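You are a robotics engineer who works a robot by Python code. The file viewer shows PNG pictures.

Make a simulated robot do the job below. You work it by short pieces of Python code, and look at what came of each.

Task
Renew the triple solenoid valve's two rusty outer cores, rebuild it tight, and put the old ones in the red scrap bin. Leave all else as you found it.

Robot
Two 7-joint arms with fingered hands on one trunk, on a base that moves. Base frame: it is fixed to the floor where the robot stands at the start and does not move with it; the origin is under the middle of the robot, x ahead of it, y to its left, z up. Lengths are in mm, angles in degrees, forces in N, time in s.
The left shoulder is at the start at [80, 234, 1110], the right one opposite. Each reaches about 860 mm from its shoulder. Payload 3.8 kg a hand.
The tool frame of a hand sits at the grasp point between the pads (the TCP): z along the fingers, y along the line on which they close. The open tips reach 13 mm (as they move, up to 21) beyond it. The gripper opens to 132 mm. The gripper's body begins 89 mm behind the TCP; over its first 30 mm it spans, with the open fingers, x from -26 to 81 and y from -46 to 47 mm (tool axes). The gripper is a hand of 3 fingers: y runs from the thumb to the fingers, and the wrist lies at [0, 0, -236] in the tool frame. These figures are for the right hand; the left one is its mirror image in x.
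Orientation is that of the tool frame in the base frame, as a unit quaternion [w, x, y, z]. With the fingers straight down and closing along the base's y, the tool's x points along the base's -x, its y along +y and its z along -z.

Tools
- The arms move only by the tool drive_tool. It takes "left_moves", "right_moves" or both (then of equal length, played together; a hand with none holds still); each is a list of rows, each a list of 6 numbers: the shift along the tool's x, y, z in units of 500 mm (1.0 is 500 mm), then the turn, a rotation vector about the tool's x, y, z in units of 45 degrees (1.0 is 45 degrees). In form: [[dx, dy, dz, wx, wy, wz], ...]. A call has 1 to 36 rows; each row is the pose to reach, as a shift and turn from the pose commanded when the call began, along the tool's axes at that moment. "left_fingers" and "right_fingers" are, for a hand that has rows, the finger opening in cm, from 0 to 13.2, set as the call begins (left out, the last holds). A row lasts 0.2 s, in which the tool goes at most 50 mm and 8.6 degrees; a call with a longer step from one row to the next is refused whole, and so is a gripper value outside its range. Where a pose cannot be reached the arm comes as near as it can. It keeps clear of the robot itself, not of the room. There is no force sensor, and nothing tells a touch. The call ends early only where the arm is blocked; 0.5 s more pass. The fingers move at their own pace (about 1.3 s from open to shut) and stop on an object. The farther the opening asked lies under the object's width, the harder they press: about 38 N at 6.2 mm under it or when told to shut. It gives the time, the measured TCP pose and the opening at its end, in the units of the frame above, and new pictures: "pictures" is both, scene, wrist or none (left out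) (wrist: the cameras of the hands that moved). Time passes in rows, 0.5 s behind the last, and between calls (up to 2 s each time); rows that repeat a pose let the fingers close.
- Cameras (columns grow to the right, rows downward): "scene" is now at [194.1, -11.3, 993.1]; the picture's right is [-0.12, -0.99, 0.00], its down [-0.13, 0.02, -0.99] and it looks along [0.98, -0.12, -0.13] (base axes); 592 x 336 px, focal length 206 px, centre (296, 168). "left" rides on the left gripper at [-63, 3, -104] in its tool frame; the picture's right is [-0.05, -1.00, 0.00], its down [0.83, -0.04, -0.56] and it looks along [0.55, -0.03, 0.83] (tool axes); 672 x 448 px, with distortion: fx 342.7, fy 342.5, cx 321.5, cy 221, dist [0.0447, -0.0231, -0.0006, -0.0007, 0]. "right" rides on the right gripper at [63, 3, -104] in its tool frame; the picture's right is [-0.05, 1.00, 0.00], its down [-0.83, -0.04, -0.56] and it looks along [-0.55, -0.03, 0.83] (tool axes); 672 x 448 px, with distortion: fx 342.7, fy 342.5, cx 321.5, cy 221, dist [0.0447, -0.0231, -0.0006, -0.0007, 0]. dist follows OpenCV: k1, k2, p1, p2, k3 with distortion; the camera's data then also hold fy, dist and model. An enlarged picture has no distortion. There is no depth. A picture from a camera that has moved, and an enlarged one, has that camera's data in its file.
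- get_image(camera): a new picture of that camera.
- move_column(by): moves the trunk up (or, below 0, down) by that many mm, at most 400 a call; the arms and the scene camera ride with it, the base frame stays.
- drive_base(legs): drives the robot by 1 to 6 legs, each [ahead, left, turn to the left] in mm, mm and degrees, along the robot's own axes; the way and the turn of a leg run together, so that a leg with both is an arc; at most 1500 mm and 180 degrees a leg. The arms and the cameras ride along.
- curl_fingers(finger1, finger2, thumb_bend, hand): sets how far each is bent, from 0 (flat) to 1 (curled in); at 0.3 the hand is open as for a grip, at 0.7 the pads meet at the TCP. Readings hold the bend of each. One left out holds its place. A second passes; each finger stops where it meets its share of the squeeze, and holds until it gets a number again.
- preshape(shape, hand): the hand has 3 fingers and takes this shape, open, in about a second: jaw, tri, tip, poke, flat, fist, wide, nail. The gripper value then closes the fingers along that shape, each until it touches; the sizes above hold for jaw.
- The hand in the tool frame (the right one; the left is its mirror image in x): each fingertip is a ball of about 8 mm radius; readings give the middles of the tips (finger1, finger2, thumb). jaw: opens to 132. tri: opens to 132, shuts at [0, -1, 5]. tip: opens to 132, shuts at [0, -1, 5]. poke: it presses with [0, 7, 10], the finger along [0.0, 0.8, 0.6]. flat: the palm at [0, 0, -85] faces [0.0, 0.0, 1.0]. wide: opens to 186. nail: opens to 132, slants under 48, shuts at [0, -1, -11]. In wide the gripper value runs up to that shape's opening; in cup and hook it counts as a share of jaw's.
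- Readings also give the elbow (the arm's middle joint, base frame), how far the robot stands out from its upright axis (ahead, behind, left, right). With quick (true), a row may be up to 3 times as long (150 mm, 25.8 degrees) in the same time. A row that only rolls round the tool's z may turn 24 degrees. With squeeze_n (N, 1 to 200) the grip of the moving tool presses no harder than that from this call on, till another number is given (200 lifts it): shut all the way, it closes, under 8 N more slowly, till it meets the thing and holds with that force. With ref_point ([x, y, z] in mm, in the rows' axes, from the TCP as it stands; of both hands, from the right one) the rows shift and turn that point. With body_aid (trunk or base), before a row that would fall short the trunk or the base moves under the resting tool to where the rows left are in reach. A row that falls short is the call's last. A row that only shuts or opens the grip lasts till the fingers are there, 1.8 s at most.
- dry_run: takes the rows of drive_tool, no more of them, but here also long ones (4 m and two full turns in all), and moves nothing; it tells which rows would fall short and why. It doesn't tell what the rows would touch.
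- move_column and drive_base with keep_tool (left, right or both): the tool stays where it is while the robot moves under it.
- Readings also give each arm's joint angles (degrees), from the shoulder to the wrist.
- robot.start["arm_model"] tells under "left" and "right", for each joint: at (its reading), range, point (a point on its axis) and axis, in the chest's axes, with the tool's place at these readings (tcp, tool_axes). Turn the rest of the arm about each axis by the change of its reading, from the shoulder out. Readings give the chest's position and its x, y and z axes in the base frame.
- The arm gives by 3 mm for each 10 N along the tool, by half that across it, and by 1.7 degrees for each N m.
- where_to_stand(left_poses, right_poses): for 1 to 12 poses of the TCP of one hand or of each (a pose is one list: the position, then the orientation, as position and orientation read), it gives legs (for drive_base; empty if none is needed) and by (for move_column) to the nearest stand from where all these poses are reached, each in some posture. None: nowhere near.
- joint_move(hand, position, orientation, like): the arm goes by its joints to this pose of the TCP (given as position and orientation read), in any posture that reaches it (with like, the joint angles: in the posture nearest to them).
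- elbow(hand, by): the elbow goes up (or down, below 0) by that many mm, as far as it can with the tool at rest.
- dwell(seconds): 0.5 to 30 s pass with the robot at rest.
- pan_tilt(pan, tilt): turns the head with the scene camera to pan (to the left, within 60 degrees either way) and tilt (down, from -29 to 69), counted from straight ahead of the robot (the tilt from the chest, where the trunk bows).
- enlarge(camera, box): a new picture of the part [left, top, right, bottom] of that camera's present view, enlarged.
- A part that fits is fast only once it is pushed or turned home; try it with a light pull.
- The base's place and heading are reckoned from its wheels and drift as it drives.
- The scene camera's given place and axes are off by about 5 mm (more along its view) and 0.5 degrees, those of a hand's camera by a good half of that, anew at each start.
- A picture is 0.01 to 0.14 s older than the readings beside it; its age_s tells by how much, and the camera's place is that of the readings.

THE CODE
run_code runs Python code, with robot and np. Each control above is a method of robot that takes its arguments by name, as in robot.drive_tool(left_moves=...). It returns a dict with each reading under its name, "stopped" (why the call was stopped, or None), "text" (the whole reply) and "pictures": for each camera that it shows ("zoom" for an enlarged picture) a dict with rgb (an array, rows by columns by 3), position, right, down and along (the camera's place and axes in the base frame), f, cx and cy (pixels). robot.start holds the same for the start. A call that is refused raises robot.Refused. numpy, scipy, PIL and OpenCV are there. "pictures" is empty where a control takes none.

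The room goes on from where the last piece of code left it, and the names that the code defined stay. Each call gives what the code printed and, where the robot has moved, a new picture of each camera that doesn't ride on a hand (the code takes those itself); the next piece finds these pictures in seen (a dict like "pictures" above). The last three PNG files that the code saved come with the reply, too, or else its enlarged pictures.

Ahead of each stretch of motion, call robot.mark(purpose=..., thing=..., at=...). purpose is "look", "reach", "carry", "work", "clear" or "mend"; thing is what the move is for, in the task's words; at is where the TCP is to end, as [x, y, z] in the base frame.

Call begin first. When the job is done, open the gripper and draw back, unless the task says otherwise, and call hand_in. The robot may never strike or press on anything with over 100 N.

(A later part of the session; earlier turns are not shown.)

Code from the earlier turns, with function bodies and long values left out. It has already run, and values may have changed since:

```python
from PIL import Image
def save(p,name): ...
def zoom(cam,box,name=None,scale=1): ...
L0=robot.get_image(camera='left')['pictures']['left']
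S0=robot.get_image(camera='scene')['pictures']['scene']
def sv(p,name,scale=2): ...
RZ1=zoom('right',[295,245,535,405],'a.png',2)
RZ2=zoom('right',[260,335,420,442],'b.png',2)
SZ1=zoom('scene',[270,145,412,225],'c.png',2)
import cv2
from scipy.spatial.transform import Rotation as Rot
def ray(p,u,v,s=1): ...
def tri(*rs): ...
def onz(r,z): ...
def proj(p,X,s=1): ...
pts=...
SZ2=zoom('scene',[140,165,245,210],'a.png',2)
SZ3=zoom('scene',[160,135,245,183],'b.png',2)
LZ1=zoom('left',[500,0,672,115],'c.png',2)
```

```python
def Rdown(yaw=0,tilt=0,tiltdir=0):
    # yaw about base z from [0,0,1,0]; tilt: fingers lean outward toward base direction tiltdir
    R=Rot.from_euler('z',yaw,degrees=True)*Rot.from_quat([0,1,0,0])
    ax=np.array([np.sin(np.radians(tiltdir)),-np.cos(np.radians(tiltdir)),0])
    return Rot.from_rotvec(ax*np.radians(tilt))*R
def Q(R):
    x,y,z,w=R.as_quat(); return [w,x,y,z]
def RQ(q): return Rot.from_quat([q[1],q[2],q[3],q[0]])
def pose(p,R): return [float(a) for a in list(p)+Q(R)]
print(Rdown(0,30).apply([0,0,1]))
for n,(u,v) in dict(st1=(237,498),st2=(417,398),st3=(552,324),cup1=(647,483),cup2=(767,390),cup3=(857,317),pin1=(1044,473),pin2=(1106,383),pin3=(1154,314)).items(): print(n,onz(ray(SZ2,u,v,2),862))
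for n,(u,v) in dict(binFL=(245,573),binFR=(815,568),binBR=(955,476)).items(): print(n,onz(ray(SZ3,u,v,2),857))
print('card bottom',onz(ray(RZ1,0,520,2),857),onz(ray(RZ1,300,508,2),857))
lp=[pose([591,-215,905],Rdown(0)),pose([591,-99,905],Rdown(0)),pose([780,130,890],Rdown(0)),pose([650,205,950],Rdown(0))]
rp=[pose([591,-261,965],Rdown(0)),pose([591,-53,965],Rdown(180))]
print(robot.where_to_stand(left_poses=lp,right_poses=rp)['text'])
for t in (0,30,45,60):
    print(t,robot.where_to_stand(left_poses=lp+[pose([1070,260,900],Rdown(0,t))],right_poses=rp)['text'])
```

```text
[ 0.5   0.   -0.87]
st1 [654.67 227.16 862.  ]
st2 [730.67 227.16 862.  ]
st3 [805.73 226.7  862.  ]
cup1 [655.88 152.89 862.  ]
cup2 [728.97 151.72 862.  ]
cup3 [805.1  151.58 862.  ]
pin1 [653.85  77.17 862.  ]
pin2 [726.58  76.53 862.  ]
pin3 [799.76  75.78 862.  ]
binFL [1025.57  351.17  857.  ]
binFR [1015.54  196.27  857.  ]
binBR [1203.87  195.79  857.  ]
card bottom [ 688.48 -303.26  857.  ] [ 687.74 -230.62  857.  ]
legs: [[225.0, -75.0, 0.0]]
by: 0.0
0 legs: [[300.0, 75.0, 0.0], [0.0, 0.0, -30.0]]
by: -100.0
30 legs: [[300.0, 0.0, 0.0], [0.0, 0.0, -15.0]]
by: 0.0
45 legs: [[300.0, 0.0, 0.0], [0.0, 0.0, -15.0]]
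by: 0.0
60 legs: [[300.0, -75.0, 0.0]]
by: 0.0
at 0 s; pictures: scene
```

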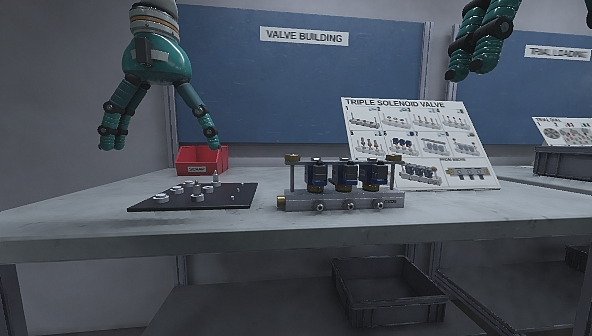

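```python
from scipy.optimize import least_squares
AM=robot.start['arm_model']
def fk(hand,q,full=False):
    m=AM[hand]; R=np.eye(3); t=np.zeros(3); P=[]
    for i in range(7):
        a=np.array(m['axis'][i]); a=a/np.linalg.norm(a); p=np.array(m['point'][i])
        P.append(R@p+t)
        Ri=Rot.from_rotvec(a*np.radians(q[i]-m['at'][i])).as_matrix()
        t=R@(p-Ri@p)+t; R=R@Ri
    T=np.array(m['tool_axes']).T
    if full: return R@np.array(m['tcp'])+t,R@T,P
    return R@np.array(m['tcp'])+t,R@T
C0=np.array(robot.start['chest position']); CA0=np.array(robot.start['chest axes']).T
print(CA0@fk('left',AM['left']['at'])[0]+C0, CA0@fk('right',AM['right']['at'])[0]+C0)
def ik(hand,p,R,C,CA,q0=None,margin=3):
    m=AM[hand]; rg=np.array(m['range']); q0=np.array(m['at'] if q0 is None else q0,float)
    pc=CA.T@(np.array(p,float)-C); Rc=CA.T@R.as_matrix()
    lo=rg[:,0]+margin; hi=rg[:,1]-margin; lo[6]=-720; hi[6]=720
    def f(q):
        t,Rr=fk(hand,q)
        return np.r_[t-pc,np.degrees(Rot.from_matrix(Rc.T@Rr).as_rotvec())*5,(q-q0)[:6]*0.003]
    s=least_squares(f,np.clip(q0,lo+1e-3,hi-1e-3),bounds=(lo,hi))
    return s.x,np.linalg.norm(s.fun[:6])
for dx,dy in ((220,-40),(260,-40),(290,-40)):
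    C=C0+[dx,dy,0]; print('---',dx,dy)
    for hand,n,p,R in [('left','nutL',[591,-53,966],Rdown()),('left','nutR',[591,-261,966],Rdown()),('left','tubeR',[591,-215,1020],Rdown()),('left','coreR',[591,-215,905],Rdown()),('left','cup3',[805,152,890],Rdown()),('left','cup1',[655,152,890],Rdown()),('left','bin45',[1060,265,905],Rdown(0,45)),('left','bin60',[1060,265,920],Rdown(0,60)),
      ('right','nutR',[591,-261,966],Rdown(180)),('right','nutL',[591,-53,966],Rdown(180)),('right','st1',[655,227,950],Rdown(180)),('right','cup1',[655,152,890],Rdown(180))]:
        q,e=ik(hand,p,R,C,CA0); print(hand,n,q.round(0),round(e,1))
```

```text
[549.51 154.   987.63] [ 362.1 -248.9 1056.6]
--- 220 -40
left nutL [118.  40. -67. 113. -78.  96.  10.] 0.0
left nutR [129.   4. -70.  68. -81.  95.   3.] 0.0
left tubeR [132.  13. -67.  78. -76.  99.   5.] 0.0
left coreR [121.  11. -73.  83. -86.  91.   8.] 0.0
left cup3 [105.  58. -72.  82. -87.  90. -42.] 0.0
left cup1 [101.  74. -70. 121. -85.  87. -20.] 0.0
left bin45 [ 102.   49.  -73.   43. -105.   43.  -67.] 0.0
left bin60 [  94.   57.  -69.   61. -134.   33.  -40.] 0.0
right nutR [ 95.  82. -48. 132. -74.  99. 345.] 0.0
right nutL [111.  42. -59. 116. -80. 102. 370.] 0.0
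right st1 [133. -14. -69.  25. -85.  96. 338.] 0.0
right cup1 [118.   6. -72.  65. -91.  92. 354.] 0.0
--- 260 -40
left nutL [119.  39. -65. 120. -76.  95.  18.] 0.0
left nutR [130.   4. -69.  76. -80.  94.  10.] 0.0
left tubeR [132.  13. -65.  84. -75.  98.  13.] 0.0
left coreR [121.  10. -73.  90. -86.  91.  15.] 0.0
left cup3 [104.  63. -72.  94. -86.  89. -36.] 0.0
left cup1 [101.  77. -69. 129. -85.  86. -14.] 0.0
left bin45 [  98.   59.  -72.   63. -115.   46.  -53.] 0.0
left bin60 [  90.   64.  -67.   76. -141.   38.  -31.] 0.0
right nutR [ 94.  85. -45. 139. -70.  97. 350.] 0.0
right nutL [112.  41. -59. 123. -78. 101. 379.] 0.0
right st1 [131.  -8. -69.  45. -85.  95. 351.] 0.0
right cup1 [118.   7. -71.  74. -91.  93. 362.] 0.0
--- 290 -40
left nutL [119.  38. -65. 124. -75.  94.  24.] 0.0
left nutR [130.   3. -68.  80. -80.  94.  16.] 0.0
left tubeR [133.  12. -65.  89. -74.  98.  18.] 0.0
left coreR [121.   9. -73.  94. -86.  91.  21.] 0.0
left cup3 [103.  66. -71. 102. -86.  89. -31.] 0.0
left cup1 [101.  78. -69. 136. -84.  86.  -9.] 0.0
left bin45 [  96.   65.  -71.   75. -119.   48.  -46.] 0.0
left bin60 [  88.   68.  -67.   85. -145.   41.  -25.] 0.0
right nutR [ 79.  74. -22. 141. -68. 112. 358.] 12.8
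right nutL [113.  39. -58. 128. -77. 101. 385.] 0.0
right st1 [130.  -7. -68.  53. -85.  95. 358.] 0.0
right cup1 [118.   7. -71.  80. -91.  93. 368.] 0.0
at 0 s; pictures: none, as the robot has not moved
```

```python
print('card',tri(ray(RZ2,740,712,2),ray(SZ1,708,113,2)))
print('toe',onz(ray(L0,657,340,2),0))
robot.mark(purpose='reach',thing='triple solenoid valve',at=[600,-278,1055])
r=robot.drive_base(legs=[[237,-30,0]]); print(r['text'])
S1=r['pictures']['scene']
R1=robot.get_image(camera='right')['pictures']['right']; L1=robot.get_image(camera='left')['pictures']['left']
sv(R1,'a.png'); sv(L1,'b.png'); sv(S1,'c.png')
```

```text
card (array([ 731.61, -236.63,  944.97]), [0.06, 0.06])
toe [ 98.98 105.4    0.  ]
clock: 2.3
left_position: [788.4, 123.3, 987.5]
left_orientation: [0.001, 0.001, 1.0, 0.0]
left_gripper_width: 131.8
left_shape: jaw
left_bend: [0.3, 0.3, 0.3]
left_fingertips: [[-12.2, 73.7, 5.1], [11.8, 74.3, 4.4], [0.0, -75.4, 3.9]]
left_joint angles: [114.3, 58.0, -68.6, 87.3, -80.5, 99.4, -33.8]
left_elbow: [603.3, 347.6, 1171.9]
right_position: [599.9, -278.3, 1056.6]
right_orientation: [0.001, 0.0, 1.0, 0.0]
right_gripper_width: 132.0
right_shape: jaw
right_bend: [0.3, 0.3, 0.3]
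right_fingertips: [[12.2, 73.4, 5.2], [-12.1, 74.1, 4.6], [-0.7, -74.6, 3.5]]
right_joint angles: [104.0, 86.9, -42.1, 125.2, -61.0, 108.6, 160.8]
right_elbow: [484.6, -531.5, 1185.8]
trunk travel left (down, up): [-400.0, 82.0]
robot x, y, heading: [239.4, -27.8, 0.2]
stands out: [637.0, 280.0, 449.0, 570.0]
chest position: [270.9, -29.3, 1100.7]
chest axes: [[0.915, -0.0018, -0.4036], [0.002, 1.0, -0.0001], [0.4036, -0.0007, 0.915]]
head pan, tilt: [-6.7, 7.6]
at 2 s; pictures: scene, a.png, b.png, c.png
```

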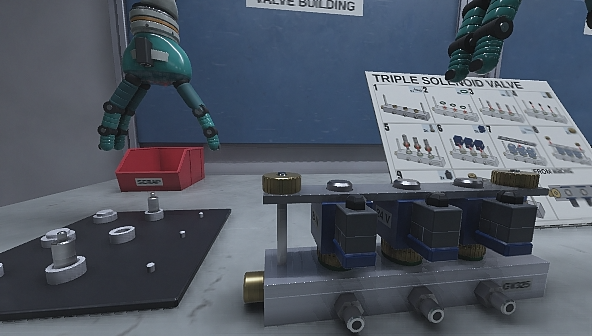

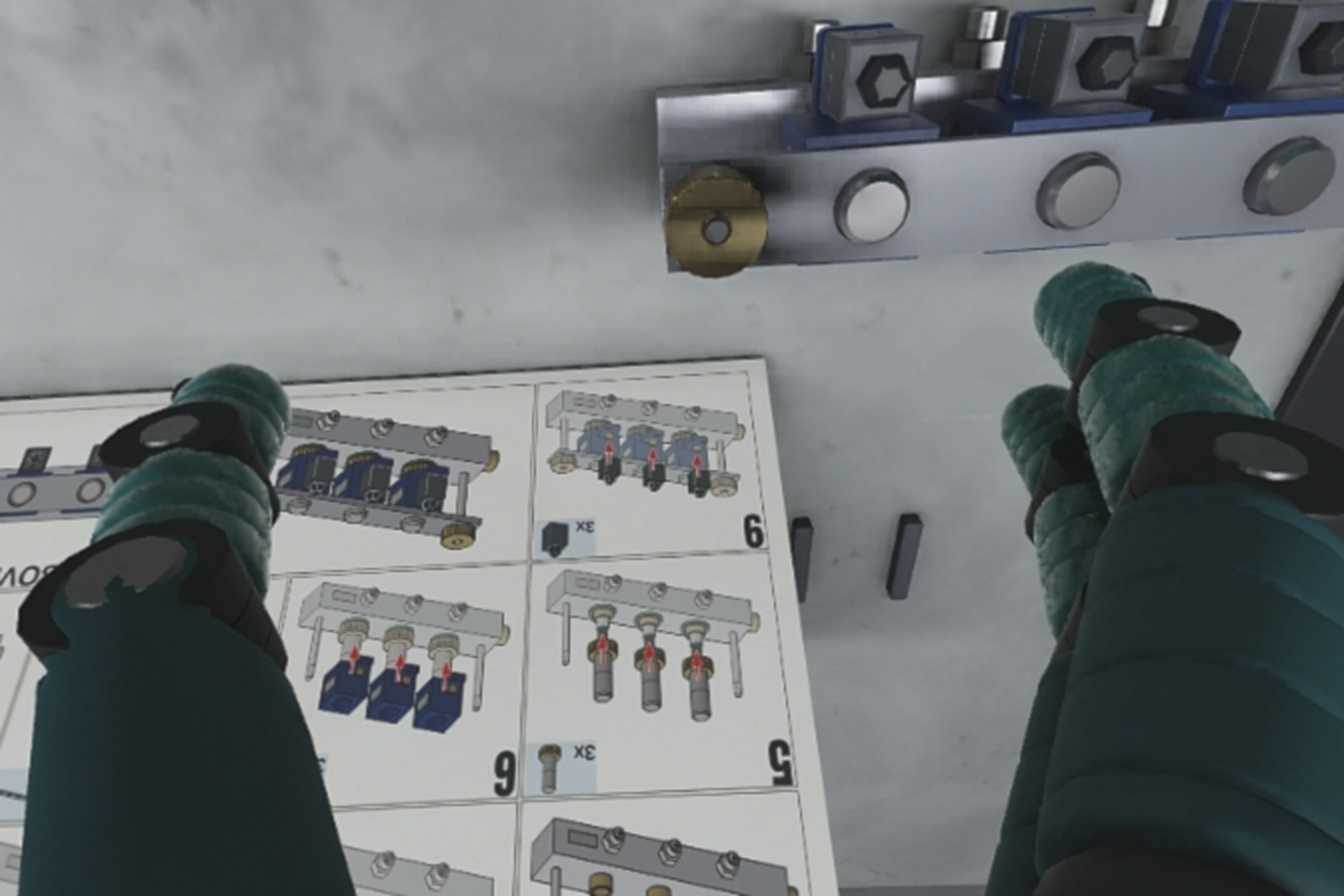

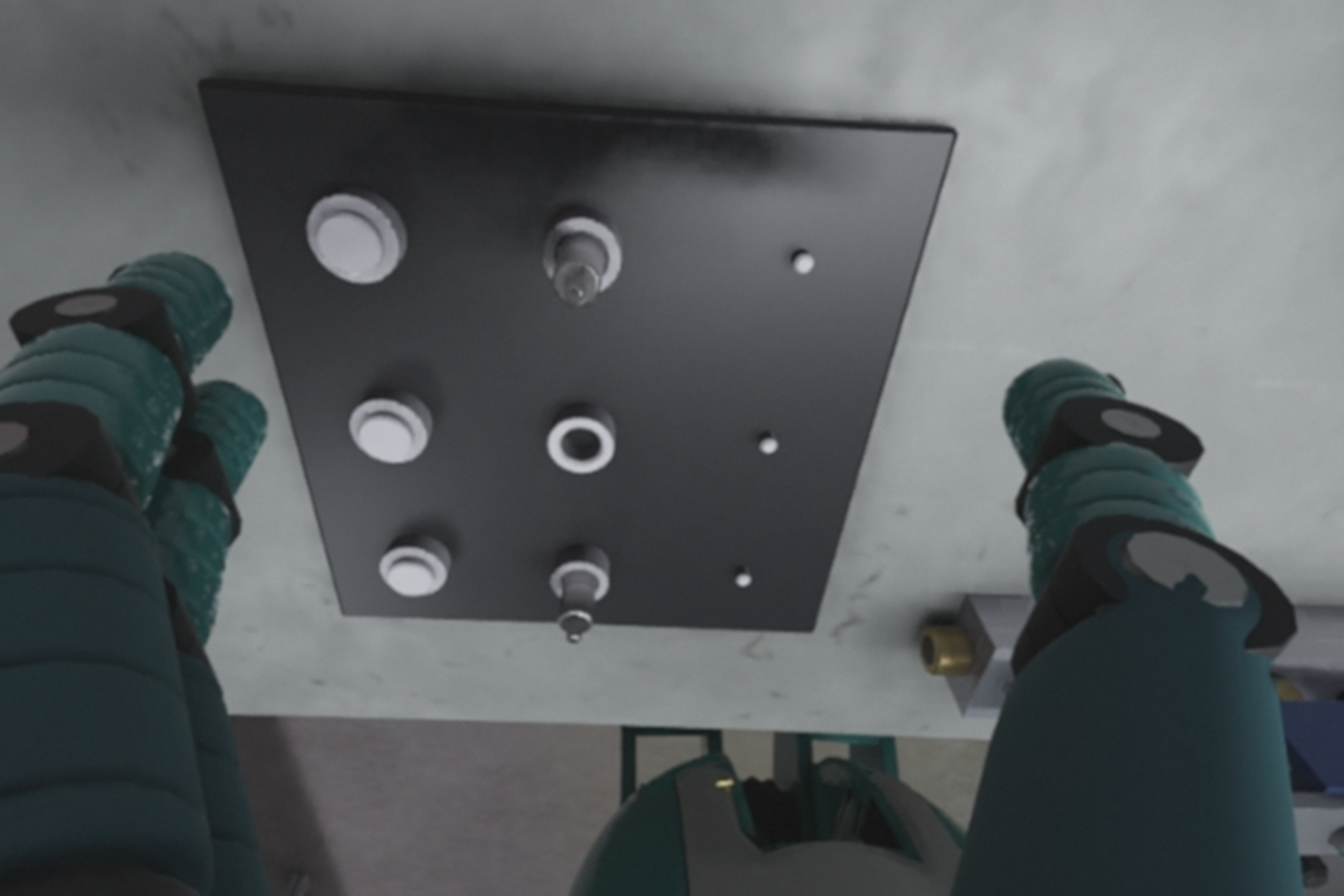

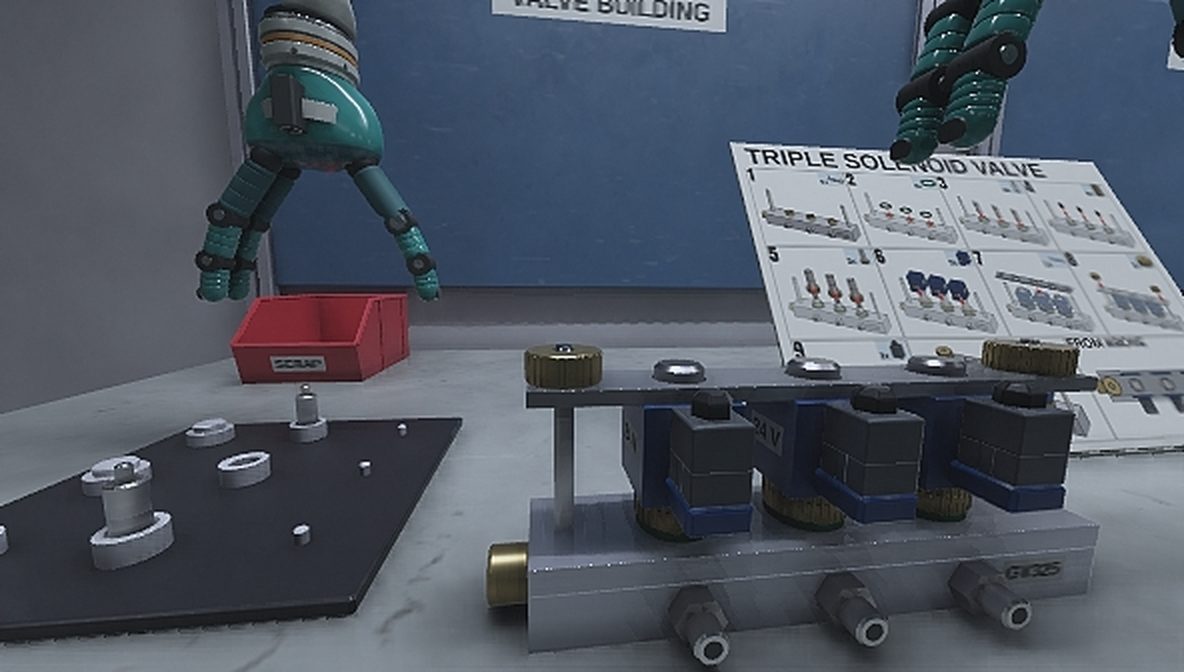

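```python
ST=r
DB={}
def zpt(cam,X,hw,name=None,scale=2,base=None):
    # enlarge about a 3D point; hw = half width in px of the normal picture
    b=robot.get_image(camera=cam)['pictures'][cam] if base is None else base
    u,v=proj(b,X); H,W=b['rgb'].shape[:2]; hh=hw*H/W
    u=min(max(u,hw),W-hw); v=min(max(v,hh),H-hh)
    return zoom(cam,[int(round(u-hw)),int(round(v-hh)),int(round(u+hw)),int(round(v+hh))],name,scale)
DB['R1a']=zoom('right',[320,55,480,162],'a.png',2)
DB['S1a']=zoom('scene',[255,160,375,228],'b.png',2)
DB['S1b']=zoom('scene',[445,155,555,217],'c.png',2)
for k in DB: print(k,{kk:v for kk,v in DB[k].items() if kk!='rgb'})
print(ST['right_position'],ST['right_orientation'])
```

```text
R1a {'position': array([ 536.6, -275.8, 1159.3]), 'right': array([0.05, 1.  , 0.  ]), 'down': array([ 0.83, -0.04,  0.56]), 'along': array([ 0.55, -0.03, -0.83]), 'f': 1448.2, 'cx': 6.9, 'cy': 694.9, 'age_s': 0.126}
S1a {'position': array([432.2, -40.8, 993.2]), 'right': array([-0.12, -0.99,  0.  ]), 'down': array([-0.13,  0.02, -0.99]), 'along': array([ 0.98, -0.12, -0.13]), 'f': 1014.7, 'cx': 202.3, 'cy': 39.7, 'age_s': 0.138}
S1b {'position': array([432.2, -40.8, 993.2]), 'right': array([-0.12, -0.99,  0.  ]), 'down': array([-0.13,  0.02, -0.99]), 'along': array([ 0.98, -0.12, -0.13]), 'f': 1106.9, 'cx': -801.9, 'cy': 71.1, 'age_s': 0.138}
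[599.9, -278.3, 1056.6] [0.001, 0.0, 1.0, 0.0]
at 2 s; pictures: a.png, b.png, c.png
```

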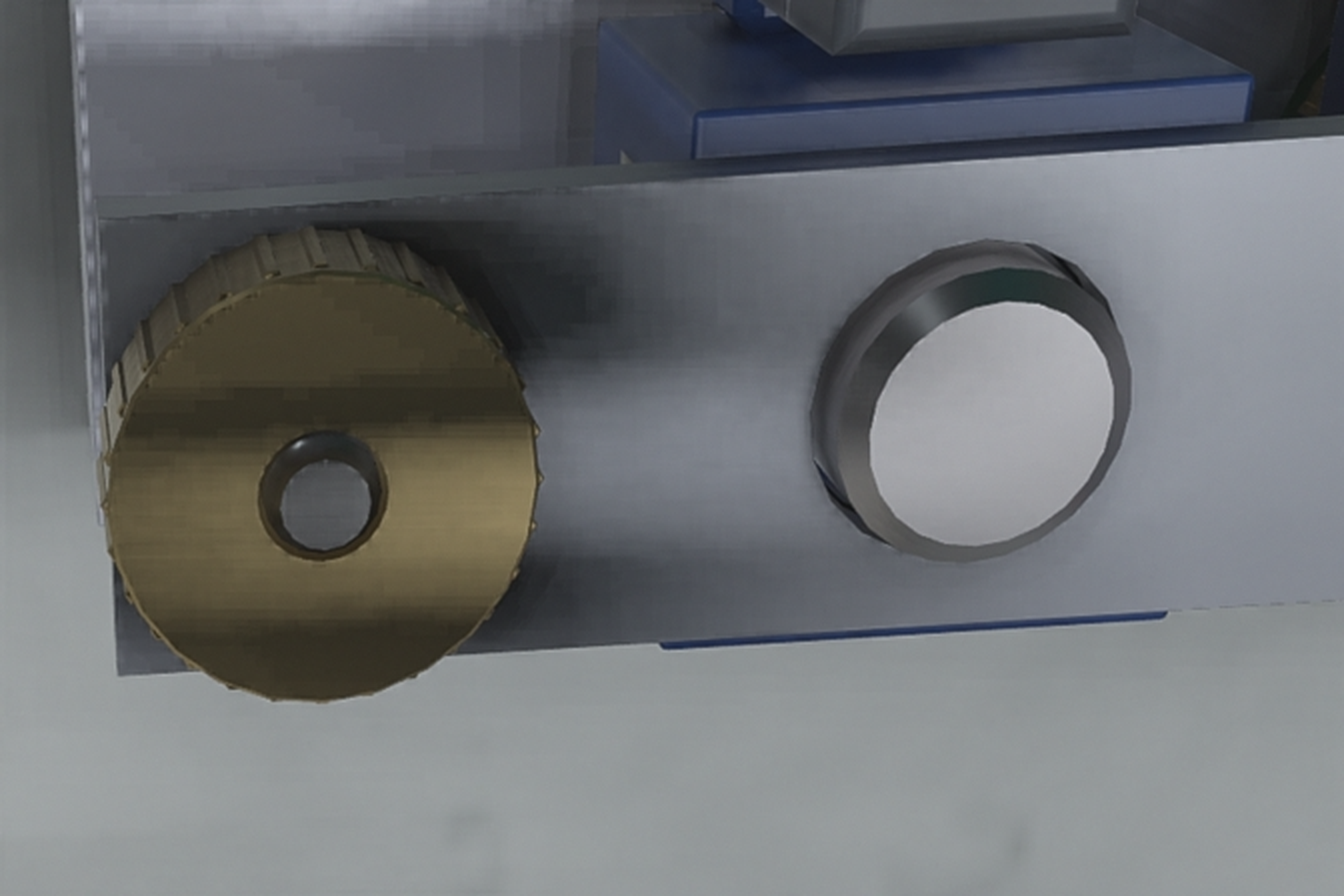

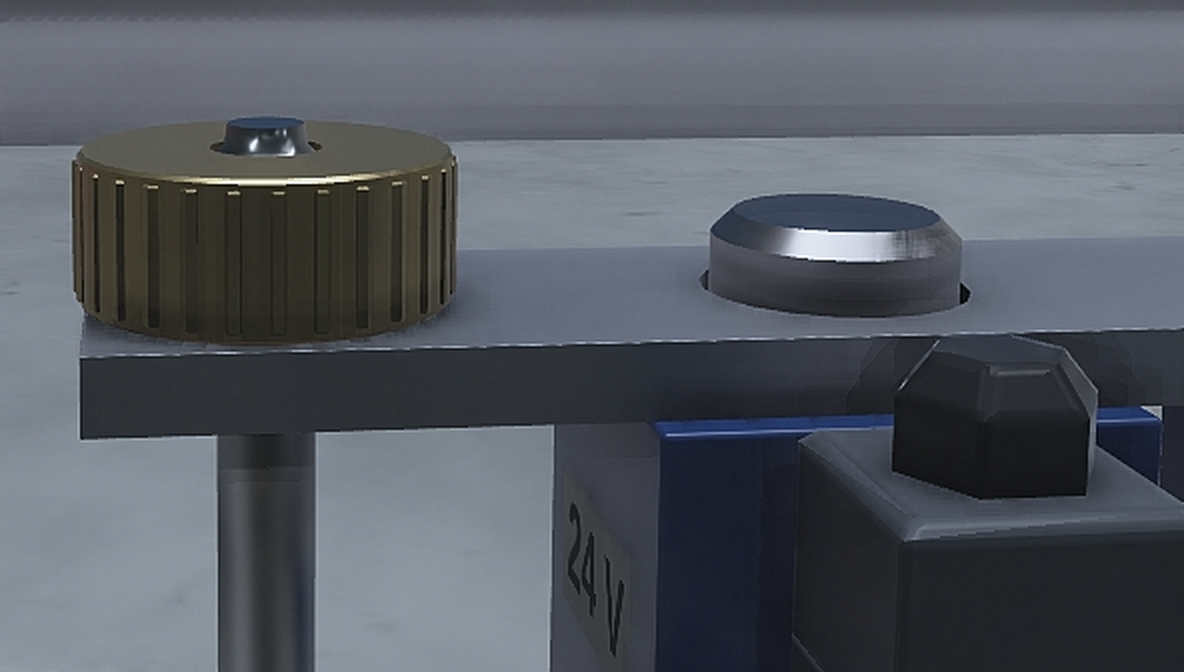

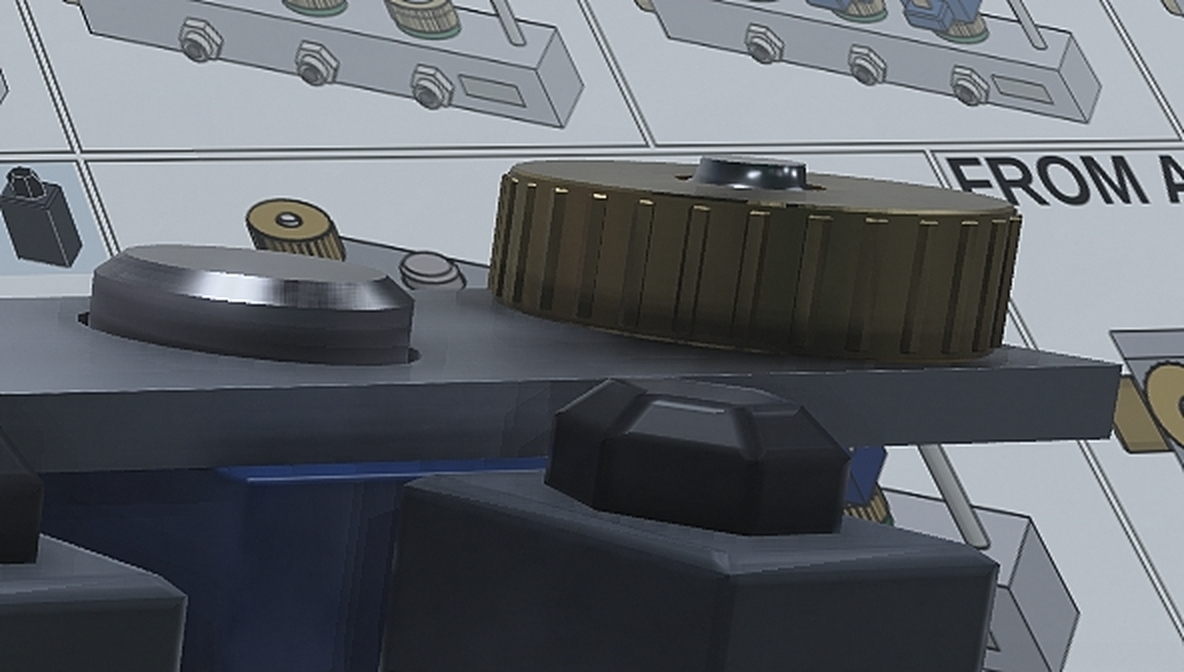

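```python
for k,(a,b) in dict(studR=((325,505),(752,159)),tubeR=((992,424),(252,263)),bFRT=((100,221),(1120,365))).items(): print(k,*tri(ray(DB['R1a'],*a,2),ray(DB['S1b'],*b,2)))
print('bBRT',onz(ray(DB['R1a'],118,675,2),952))
print('tubeM',tri(ray(R1,1085,196,2),ray(S1,814,362,2)),'tubeL',tri(ray(R1,1297,182,2),ray(S1,680,364,2)))
def onx(r,x):
    o,d=r; return o+d*(x-o[0])/d[0]
for n,uv in dict(studL=(265,122),tubeL=(835,212),nutLl=(74,230),nutLr=(457,230),sl=(218,550),sr=(316,550),tl=(710,260),tr=(962,270)).items(): print(n,onx(ray(DB['S1a'],*uv,2),592))
for n,uv in dict(FLT=(80,357),FLB=(80,439),nutb=(265,345),nutt=(265,178)).items(): print(n,onx(ray(DB['S1a'],*uv,2),577))
DB['L1a']=zoom('left',[130,75,430,275],'a.png',2)
DB['L1b']=zoom('left',[175,200,400,350],'b.png',2)
DB['S1c']=zoom('scene',[20,180,215,291],'c.png',2)
```

```text
studR [ 593.7  -259.32  967.59] [1.8, 1.8]
tubeR [ 593.48 -213.46  959.69] [1.4, 1.4]
bFRT [ 577.88 -273.28  953.09] [2.09, 2.09]
bBRT [ 611.79 -272.08  952.  ]
tubeM (array([ 593.65, -155.69,  959.14]), [0.69, 0.69]) tubeL (array([594.1 , -97.27, 958.82]), [0.44, 0.44])
studL [592.   -48.77 968.48]
tubeL [592.   -95.88 960.07]
nutLl [592.   -33.58 960.1 ]
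nutLr [592.   -64.24 959.34]
sl [592.   -44.62 933.21]
sr [592.   -52.63 932.85]
tl [592.   -85.33 956.29]
tr [ 592.   -107.03  954.85]
FLT [577.   -34.49 953.83]
FLB [577.   -34.36 947.7 ]
nutb [577.   -47.87 954.29]
nutt [577.   -47.99 966.7 ]
at 2 s; pictures: a.png, b.png, c.png
```

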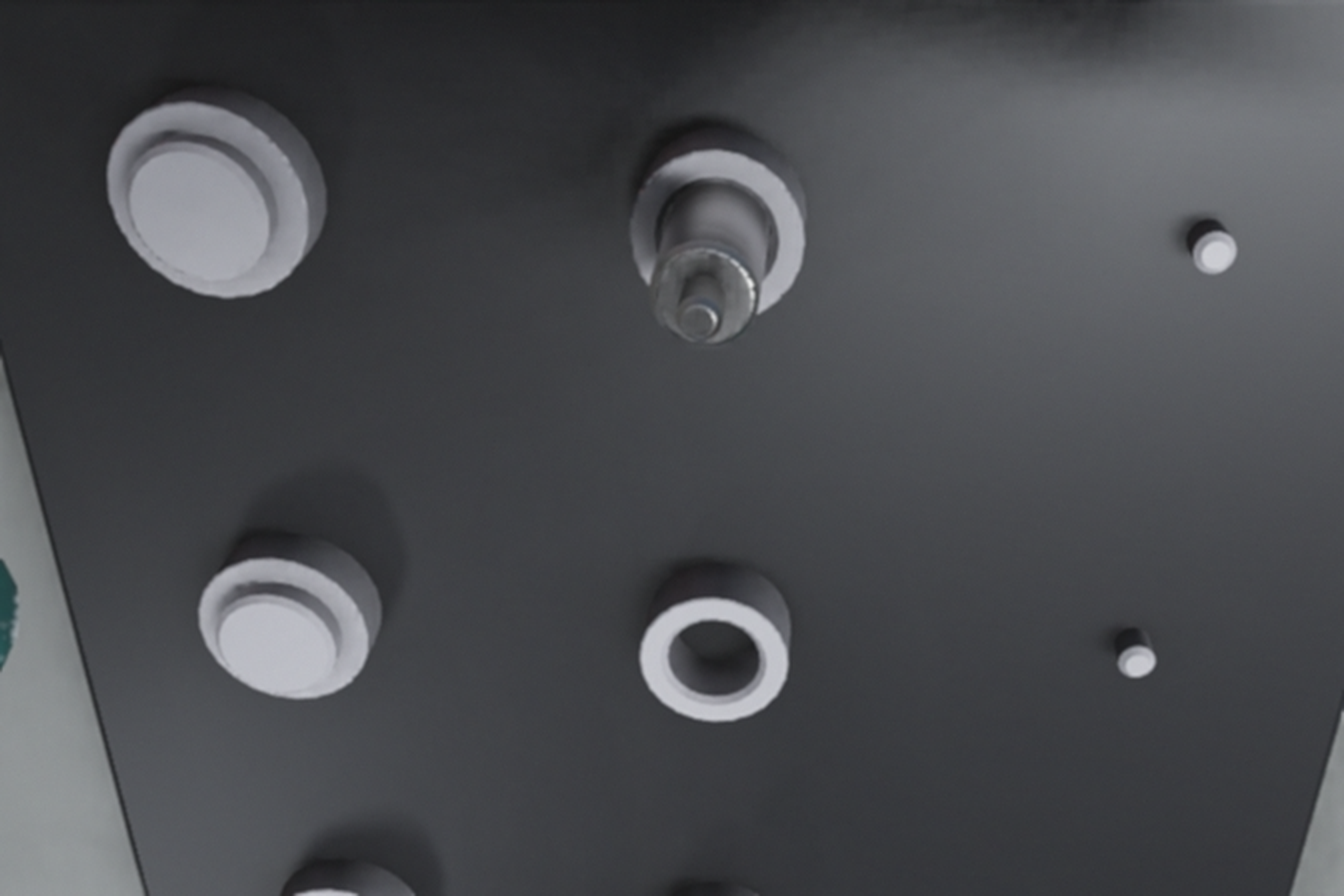

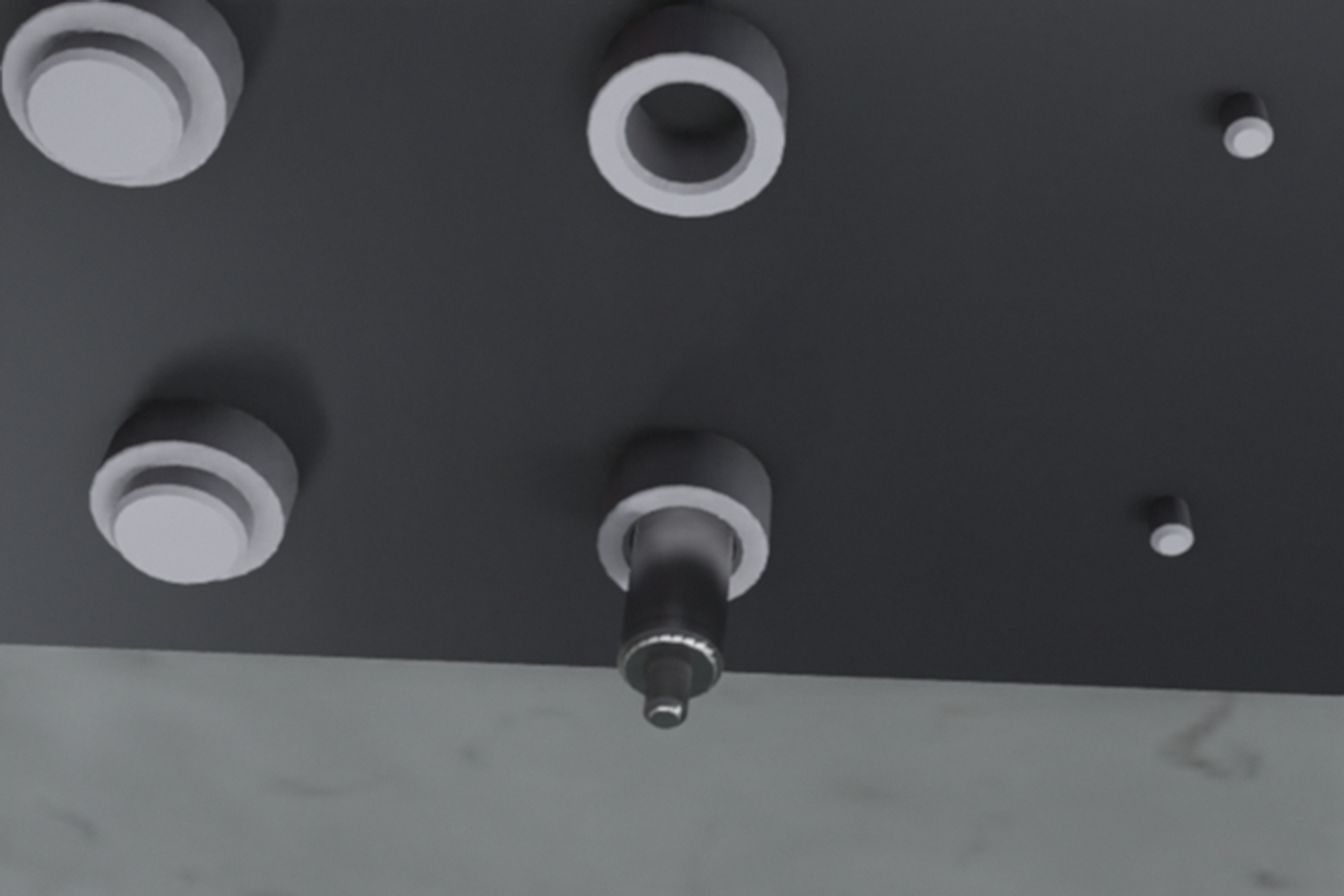

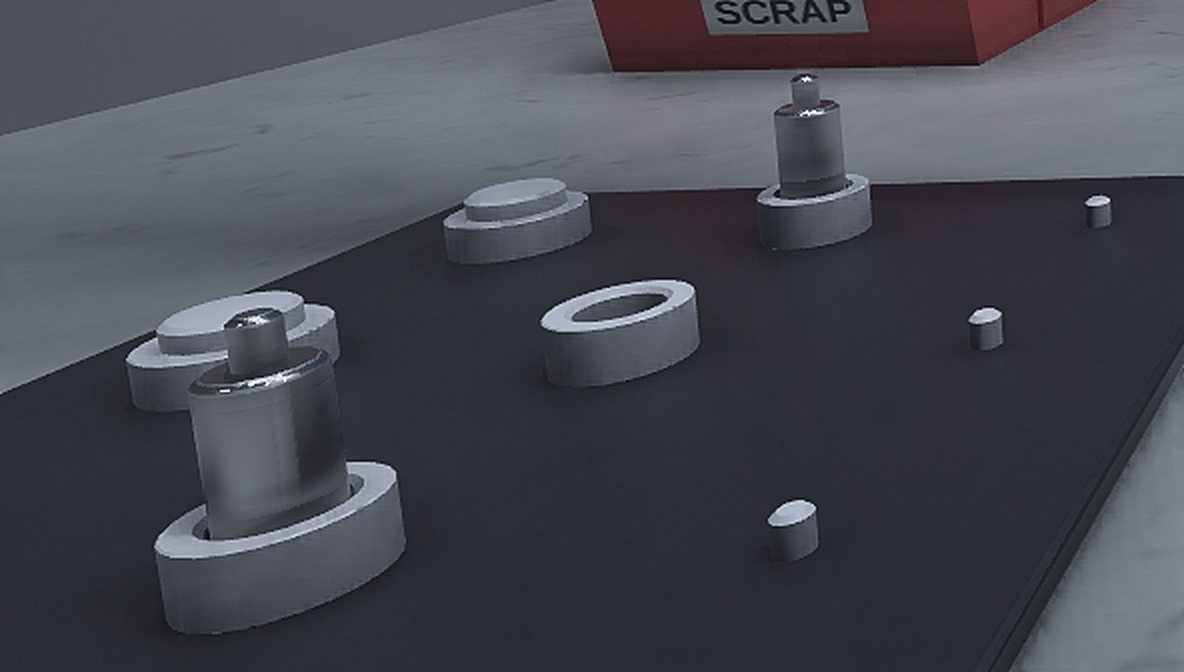

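```python
from scipy.spatial.transform import Slerp
CMD={h:[np.array(ST[h+'_position'],float),Rdown(0.1)] for h in ('left','right')}
YAW={'left':0.1,'right':0.1}; LOG=[]; LAST=[ST]
def rows_for(h,poses,unwrap=True):
    p0,R0=CMD[h]; rows=[]; prev=np.zeros(3)
    for p,R in poses:
        d=R0.inv().apply(np.array(p,float)-p0); w=(R0.inv()*R).as_rotvec(); a=np.linalg.norm(w)
        if unwrap and a>1e-6:
            c=[w*(a+k*2*np.pi)/a for k in (-2,-1,0,1,2)]; w=min(c,key=lambda x:np.linalg.norm(x-prev))
        prev=w
        rows.append([float(x) for x in list(d/500)+list(np.degrees(w)/45)])
    return rows
def yaw_of(R):
    y=R.apply([0,1,0]); return np.degrees(np.arctan2(-y[0],y[1]))
def rep(r,hs):
    for h in hs:
        p=np.array(r[h+'_position']); R=RQ(r[h+'_orientation'])
        e=np.degrees((R*CMD[h][1].inv()).as_rotvec())
        print(h,'t',r['clock'],'pos',p,'err',p-CMD[h][0],'rot err',e,'yaw',round(YAW[h],1),'w',r[h+'_gripper_width'],'tips',r[h+'_fingertips'],'q',r[h+'_joint angles'])
    if r['stopped']: print('STOPPED',r['stopped'],'\n',r['text'])
def play(left=None,right=None,lf=None,rf=None,quiet=False,**kw):
    a={}; P={'left':left,'right':right}
    n=max(len(x) for x in (left,right) if x is not None)
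    for h,f in (('left',lf),('right',rf)):
        if P[h] is not None:
            P[h]=list(P[h])+[P[h][-1]]*(n-len(P[h]))
            a[h+'_moves']=rows_for(h,P[h])
            if f is not None: a[h+'_fingers']=f/10
    r=robot.drive_tool(**a,**kw); hs=[h for h in P if P[h] is not None]
    for h in hs:
        y=YAW[h]
        for p,R in P[h]: y+=(yaw_of(R)-y+180)%360-180
        YAW[h]=y; CMD[h]=[np.array(P[h][-1][0],float),P[h][-1][1]]
        LOG.append((h,CMD[h][0].copy(),CMD[h][1],np.array(r[h+'_position']),RQ(r[h+'_orientation']),r[h+'_joint angles'],r['chest position'],r['chest axes']))
    LAST[0]=r
    if not quiet or r['stopped']: rep(r,hs)
    return r
def path(h,wps,v=35,w=7.5,rnd=25,vend=None,start=None):
    # wps: (pos,yaw[,tilt,tiltdir]); rounded corners, eased ends; v mm/row, w deg/row
    p0=CMD[h][0] if start is None else np.array(start[0],float)
    def tv(R):
        z=R.apply([0,0,1]); t=np.degrees(np.arccos(np.clip(-z[2],-1,1))); n=np.hypot(z[0],z[1]); return (z[:2]/n*t if n>1e-9 else np.zeros(2))
    if start is None:
        t0=tv(CMD[h][1]); Rf=(Rdown(0,np.linalg.norm(t0),np.degrees(np.arctan2(t0[1],t0[0])))*Rdown(0).inv()).inv()*CMD[h][1]
        y0=YAW[h]+(yaw_of(Rf)-YAW[h]+180)%360-180
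    else: y0=start[1]; t0=np.zeros(2)
    K=[np.r_[p0,y0,t0]]
    for x in wps:
        t=np.zeros(2) if len(x)<3 else x[2]*np.array([np.cos(np.radians(x[3])),np.sin(np.radians(x[3]))])
        K.append(np.r_[np.array(x[0],float),x[1],t])
    K=np.array(K); D=[K[0]]
    for i in range(1,len(K)-1):
        la=np.linalg.norm((K[i]-K[i-1])[:3]); lb=np.linalg.norm((K[i+1]-K[i])[:3])
        A=K[i]+(K[i-1]-K[i])*min(.45,rnd/max(la,1e-6)); B=K[i]+(K[i+1]-K[i])*min(.45,rnd/max(lb,1e-6))
        D+=[(1-s)**2*A+2*s*(1-s)*K[i]+s*s*B for s in np.linspace(0,1,12)]
    D.append(K[-1]); D=np.array(D)
    ds=np.maximum(np.linalg.norm(np.diff(D[:,:3],axis=0),axis=1)/v,np.linalg.norm(np.diff(D[:,3:],axis=0),axis=1)/w)+1e-9
    S=np.r_[0,np.cumsum(ds)]; T=S[-1]
    n=1
    while True:
        wt=np.minimum(1,np.minimum((np.arange(n)+1)*0.5,(n-np.arange(n))*0.34))
        if wt.sum()>=T: break
        n+=1
    s=np.cumsum(wt)/wt.sum()*T
    X=np.array([np.interp(s,S,D[:,k]) for k in range(6)]).T
    return [(x[:3],Rdown(x[3],np.linalg.norm(x[4:]),np.degrees(np.arctan2(x[5],x[4])))) for x in X]
def go(h,wps,f=None,v=35,w=7.5,rnd=25,**kw):
    P=path(h,wps,v,w,rnd); r=None
    while P:
        c,P=P[:36],P[36:]
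        r=play(**{h:c,h[0]+'f':f},**kw)
        if r['stopped']: break
    return r
def tcp_for(c,yaw,off):
    # TCP so that the tool point (0,off,0) is over c
    return np.array(c,float)-Rdown(yaw).apply([0,off,0])
def snap(key,cam,box=None,name=None,scale=2):
    if box is None:
        r=robot.get_image(camera=cam); p=r['pictures'][cam]
        if name: sv(p,name,scale)
    else: p=zoom(cam,box,name,scale)
    p['cam']=cam; p['state']={k:v for k,v in LAST[0].items() if k not in('pictures','text')}; p['cmd']={h:(CMD[h][0].copy(),CMD[h][1]) for h in CMD}
    DB[key]=p; return p
for k in list(DB): DB[k]['state']={kk:v for kk,v in ST.items() if kk not in('pictures','text')}; DB[k]['cam']={'R':'right','L':'left','S':'scene'}[k[0]]
robot.mark(purpose='reach',thing='right thumb nut',at=[593,-261,968])
go('right',[(tcp_for([593.3,-259.5,992],0,1.3),0)],f=42,v=16)
snap('R2','right',None,'a.png'); snap('S2a','scene',[440,105,592,215],'b.png')
```

```text
right t 4.0 pos [ 595.  -261.1  992. ] err [ 1.7 -0.3  0. ] rot err [ 0.   -0.11  0.  ] yaw 0.0 w 51.0 tips [[12.1, 31.2, 6.0], [-11.5, 30.5, 6.7], [-0.2, -38.0, 5.0]] q [101.6, 86.9, -50.0, 132.8, -67.4, 98.7, 163.8]
at 4 s; pictures: scene, a.png, b.png
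```

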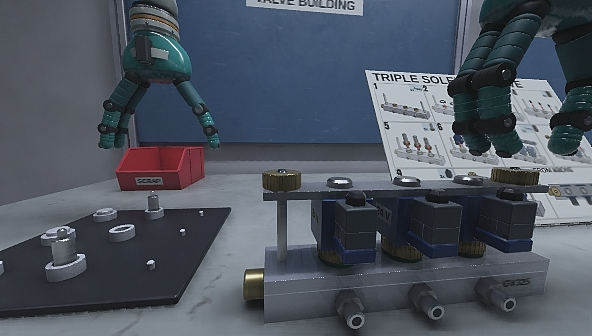

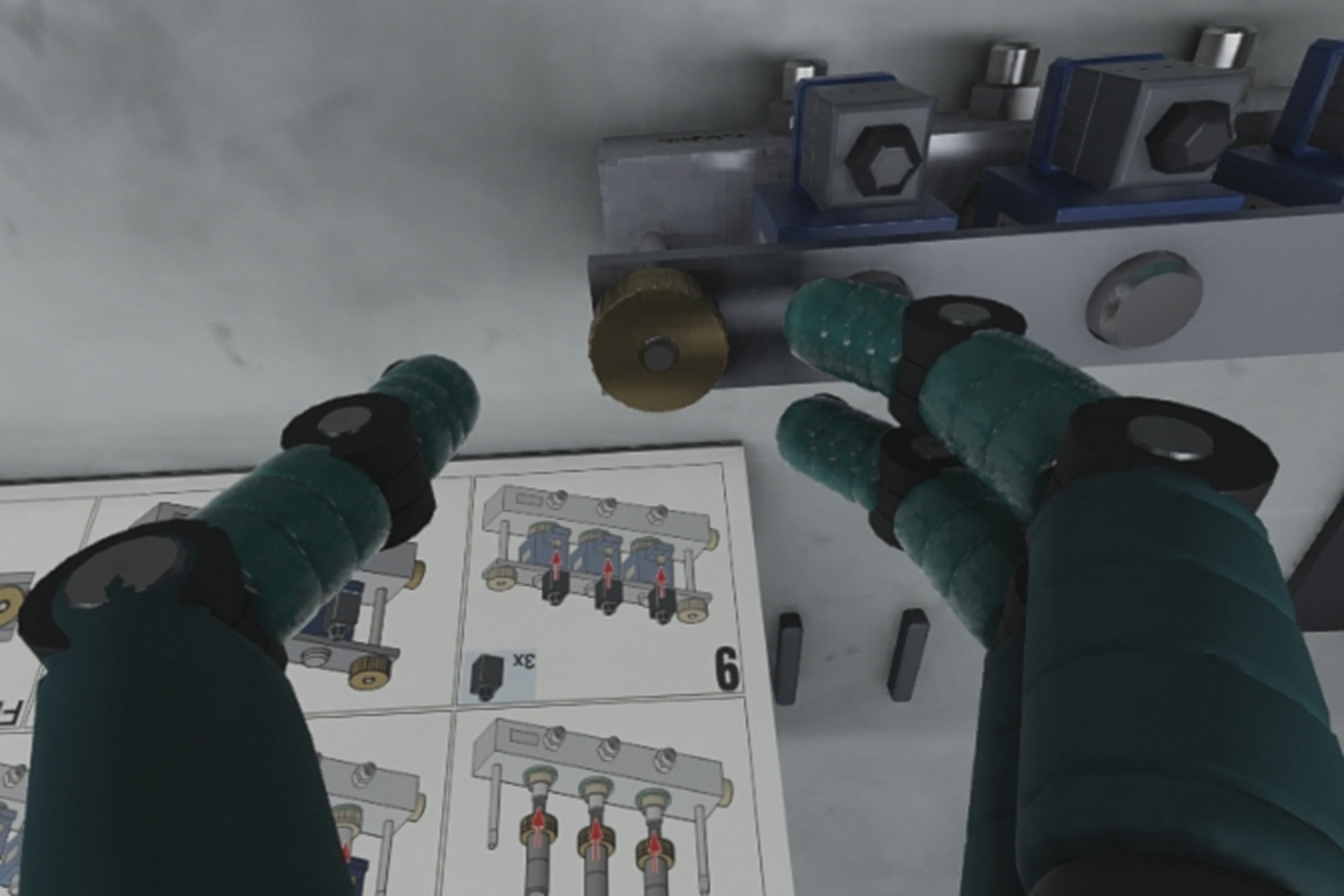

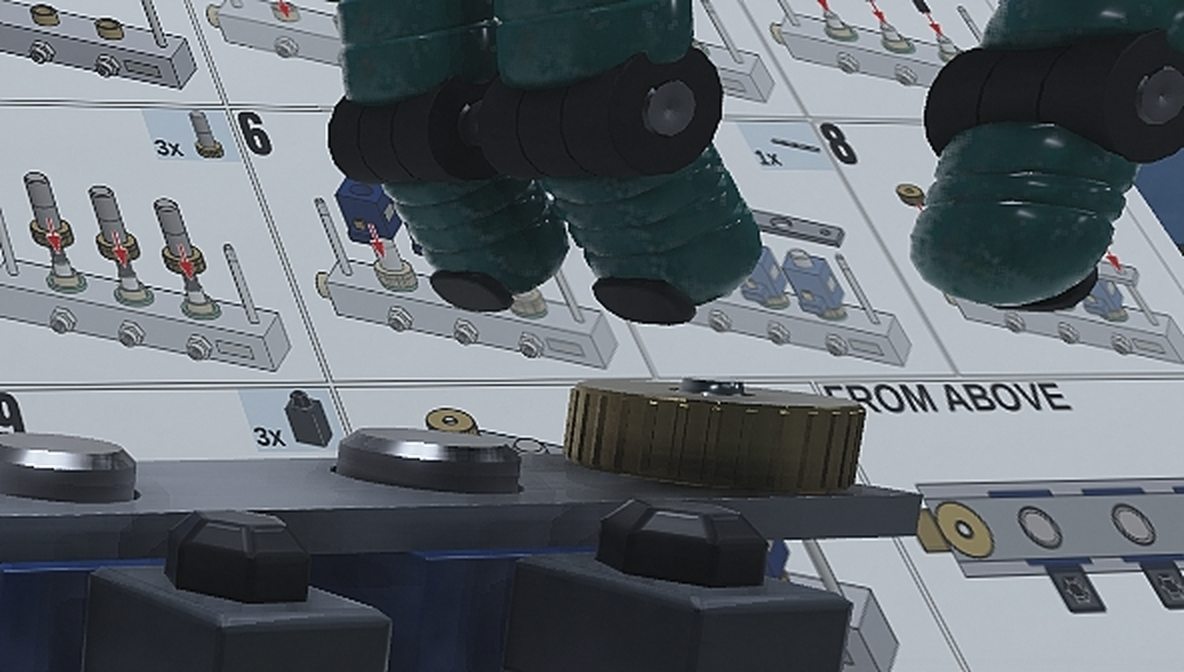

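```python
r=robot.get_image(camera='right'); print(r.keys()); print(r['text'])
r=robot.enlarge(camera='right',box=[170,110,500,330]); print(r.keys()); print(r['text'])
print({k:v for k,v in DB['S2a'].items() if k not in('rgb','state','cmd')}); print({k:v for k,v in DB['R2'].items() if k not in('rgb','state','cmd')}); print(LAST[0]['text'])
```

```text
dict_keys(['stopped', 'text', 'taken', 'pictures'])
taken
dict_keys(['stopped', 'text', '2.04 times; it has an f, cx and cy of its own', 'pictures'])
2.04 times; it has an f, cx and cy of its own
{'position': array([432.4, -40.9, 990.7]), 'right': array([-0.12, -0.99,  0.  ]), 'down': array([-0.13,  0.02, -0.99]), 'along': array([ 0.98, -0.12, -0.13]), 'f': 628.2, 'cx': -312.1, 'cy': 192.4, 'age_s': 0.115, 'cam': 'scene'}
{'position': array([ 533.1, -258.3, 1095.9]), 'right': array([0.06, 1.  , 0.  ]), 'down': array([ 0.83, -0.05,  0.56]), 'along': array([ 0.56, -0.03, -0.83]), 'f': 342.7, 'cx': 321.5, 'cy': 221.0, 'fy': 342.5, 'dist': array([ 0.04, -0.02, -0.  , -0.  ,  0.  ]), 'model': 'radial', 'age_s': 0.136, 'cam': 'right'}
clock: 4.0
left_position: [788.9, 123.3, 987.3]
left_orientation: [0.001, 0.001, 1.0, 0.0]
left_gripper_width: 131.8
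left_shape: jaw
left_bend: [0.3, 0.3, 0.3]
left_fingertips: [[-12.2, 73.7, 5.1], [11.8, 74.3, 4.4], [0.0, -75.4, 3.9]]
left_joint angles: [114.7, 58.2, -68.4, 87.3, -80.3, 99.7, -33.7]
left_elbow: [601.1, 352.3, 1169.0]
right_position: [595.0, -261.1, 992.0]
right_orientation: [0.001, 0.0, 1.0, 0.0]
right_gripper_width: 51.0
right_shape: jaw
right_bend: [0.56, 0.56, 0.53]
right_fingertips: [[12.1, 31.2, 6.0], [-11.5, 30.5, 6.7], [-0.2, -38.0, 5.0]]
right_joint angles: [101.6, 86.9, -50.0, 132.8, -67.4, 98.7, 163.8]
right_elbow: [486.3, -531.7, 1171.8]
right joints allow a turn about the tool's z of: [10.0, -340.0]
trunk travel left (down, up): [-400.0, 82.0]
robot x, y, heading: [239.6, -27.8, 0.2]
stands out: [637.0, 280.0, 449.0, 567.0]
chest position: [272.4, -29.0, 1098.8]
chest axes: [[0.9129, -0.0018, -0.4081], [0.002, 1.0, 0.0], [0.4081, -0.0008, 0.9129]]
head pan, tilt: [-6.7, 7.6]
at 4 s; pictures: 041_zoom.png
```

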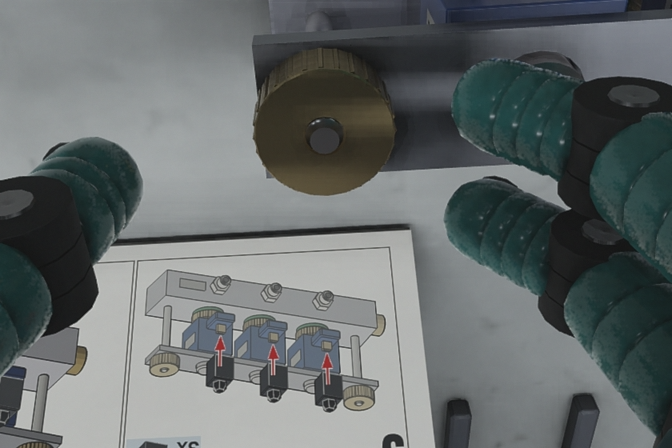

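```python
from PIL import ImageDraw
def dwell(s=0.5):
    r=robot.dwell(seconds=s); LAST[0]=r; return r
r=dwell(); rep(r,['right'])
def tips_w(st,h,pose=None):
    p,R=(np.array(st[h+'_position']),RQ(st[h+'_orientation'])) if pose is None else pose
    return [p+R.apply(t) for t in st[h+'_fingertips']]
def circ(c,r,n=72): 
    a=np.linspace(0,2*np.pi,n+1); return np.array(c,float)+np.c_[r*np.cos(a),r*np.sin(a),0*a]
def sph(p,c,r):
    d=np.array(c)-p['position']; D=np.linalg.norm(d); d/=D; a=np.cross(d,[0.1,0.2,1]); a/=np.linalg.norm(a); b=np.cross(d,a)
    t=np.linspace(0,2*np.pi,49); return np.array(c)-d*r*r/D+r*np.sqrt(1-r*r/D/D)*(np.outer(np.cos(t),a)+np.outer(np.sin(t),b))
def over(p,curves,name,scale=2,pts=()):
    im=Image.fromarray(p['rgb']); im=im.resize((int(im.width*scale),int(im.height*scale)),Image.LANCZOS); d=ImageDraw.Draw(im)
    for c in curves: d.line([tuple(proj(p,x,scale)) for x in c],fill=(255,60,60),width=1)
    for x in pts:
        u,v=proj(p,x,scale); d.line([u-5,v,u+5,v],fill=(255,255,0)); d.line([u,v-5,u,v+5],fill=(255,255,0))
    im.save(name)
p=snap('R2z','right',[205,110,475,290]); T=tips_w(r,'right'); over(p,[sph(p,t,8) for t in T]+[circ([593.3,-259.5,965],15)],'a.png',pts=T)
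print({k:v for k,v in p.items() if k not in('rgb','state','cmd')})
p=snap('S2z','scene',[450,115,592,196]); over(p,[sph(p,t,8) for t in T]+[circ([593.3,-259.5,965],15)],'b.png',pts=T)
print(p['position'])
```

```text
right t 4.5 pos [ 595.  -261.   991.8] err [ 1.7 -0.2 -0.2] rot err [ 0.   -0.11  0.  ] yaw 0.0 w 40.4 tips [[12.3, 28.3, 5.0], [-11.8, 28.8, 4.6], [-0.1, -30.1, 3.9]] q [101.6, 86.9, -50.0, 132.8, -67.4, 98.7, 163.8]
{'position': array([ 533.1, -258.2, 1095.8]), 'right': array([0.06, 1.  , 0.  ]), 'down': array([ 0.83, -0.05,  0.56]), 'along': array([ 0.56, -0.03, -0.83]), 'f': 855.3, 'cx': 290.2, 'cy': 275.8, 'age_s': 0.113, 'cam': 'right'}
[432.4 -40.9 990.7]
at 5 s; pictures: scene, a.png, b.png
```

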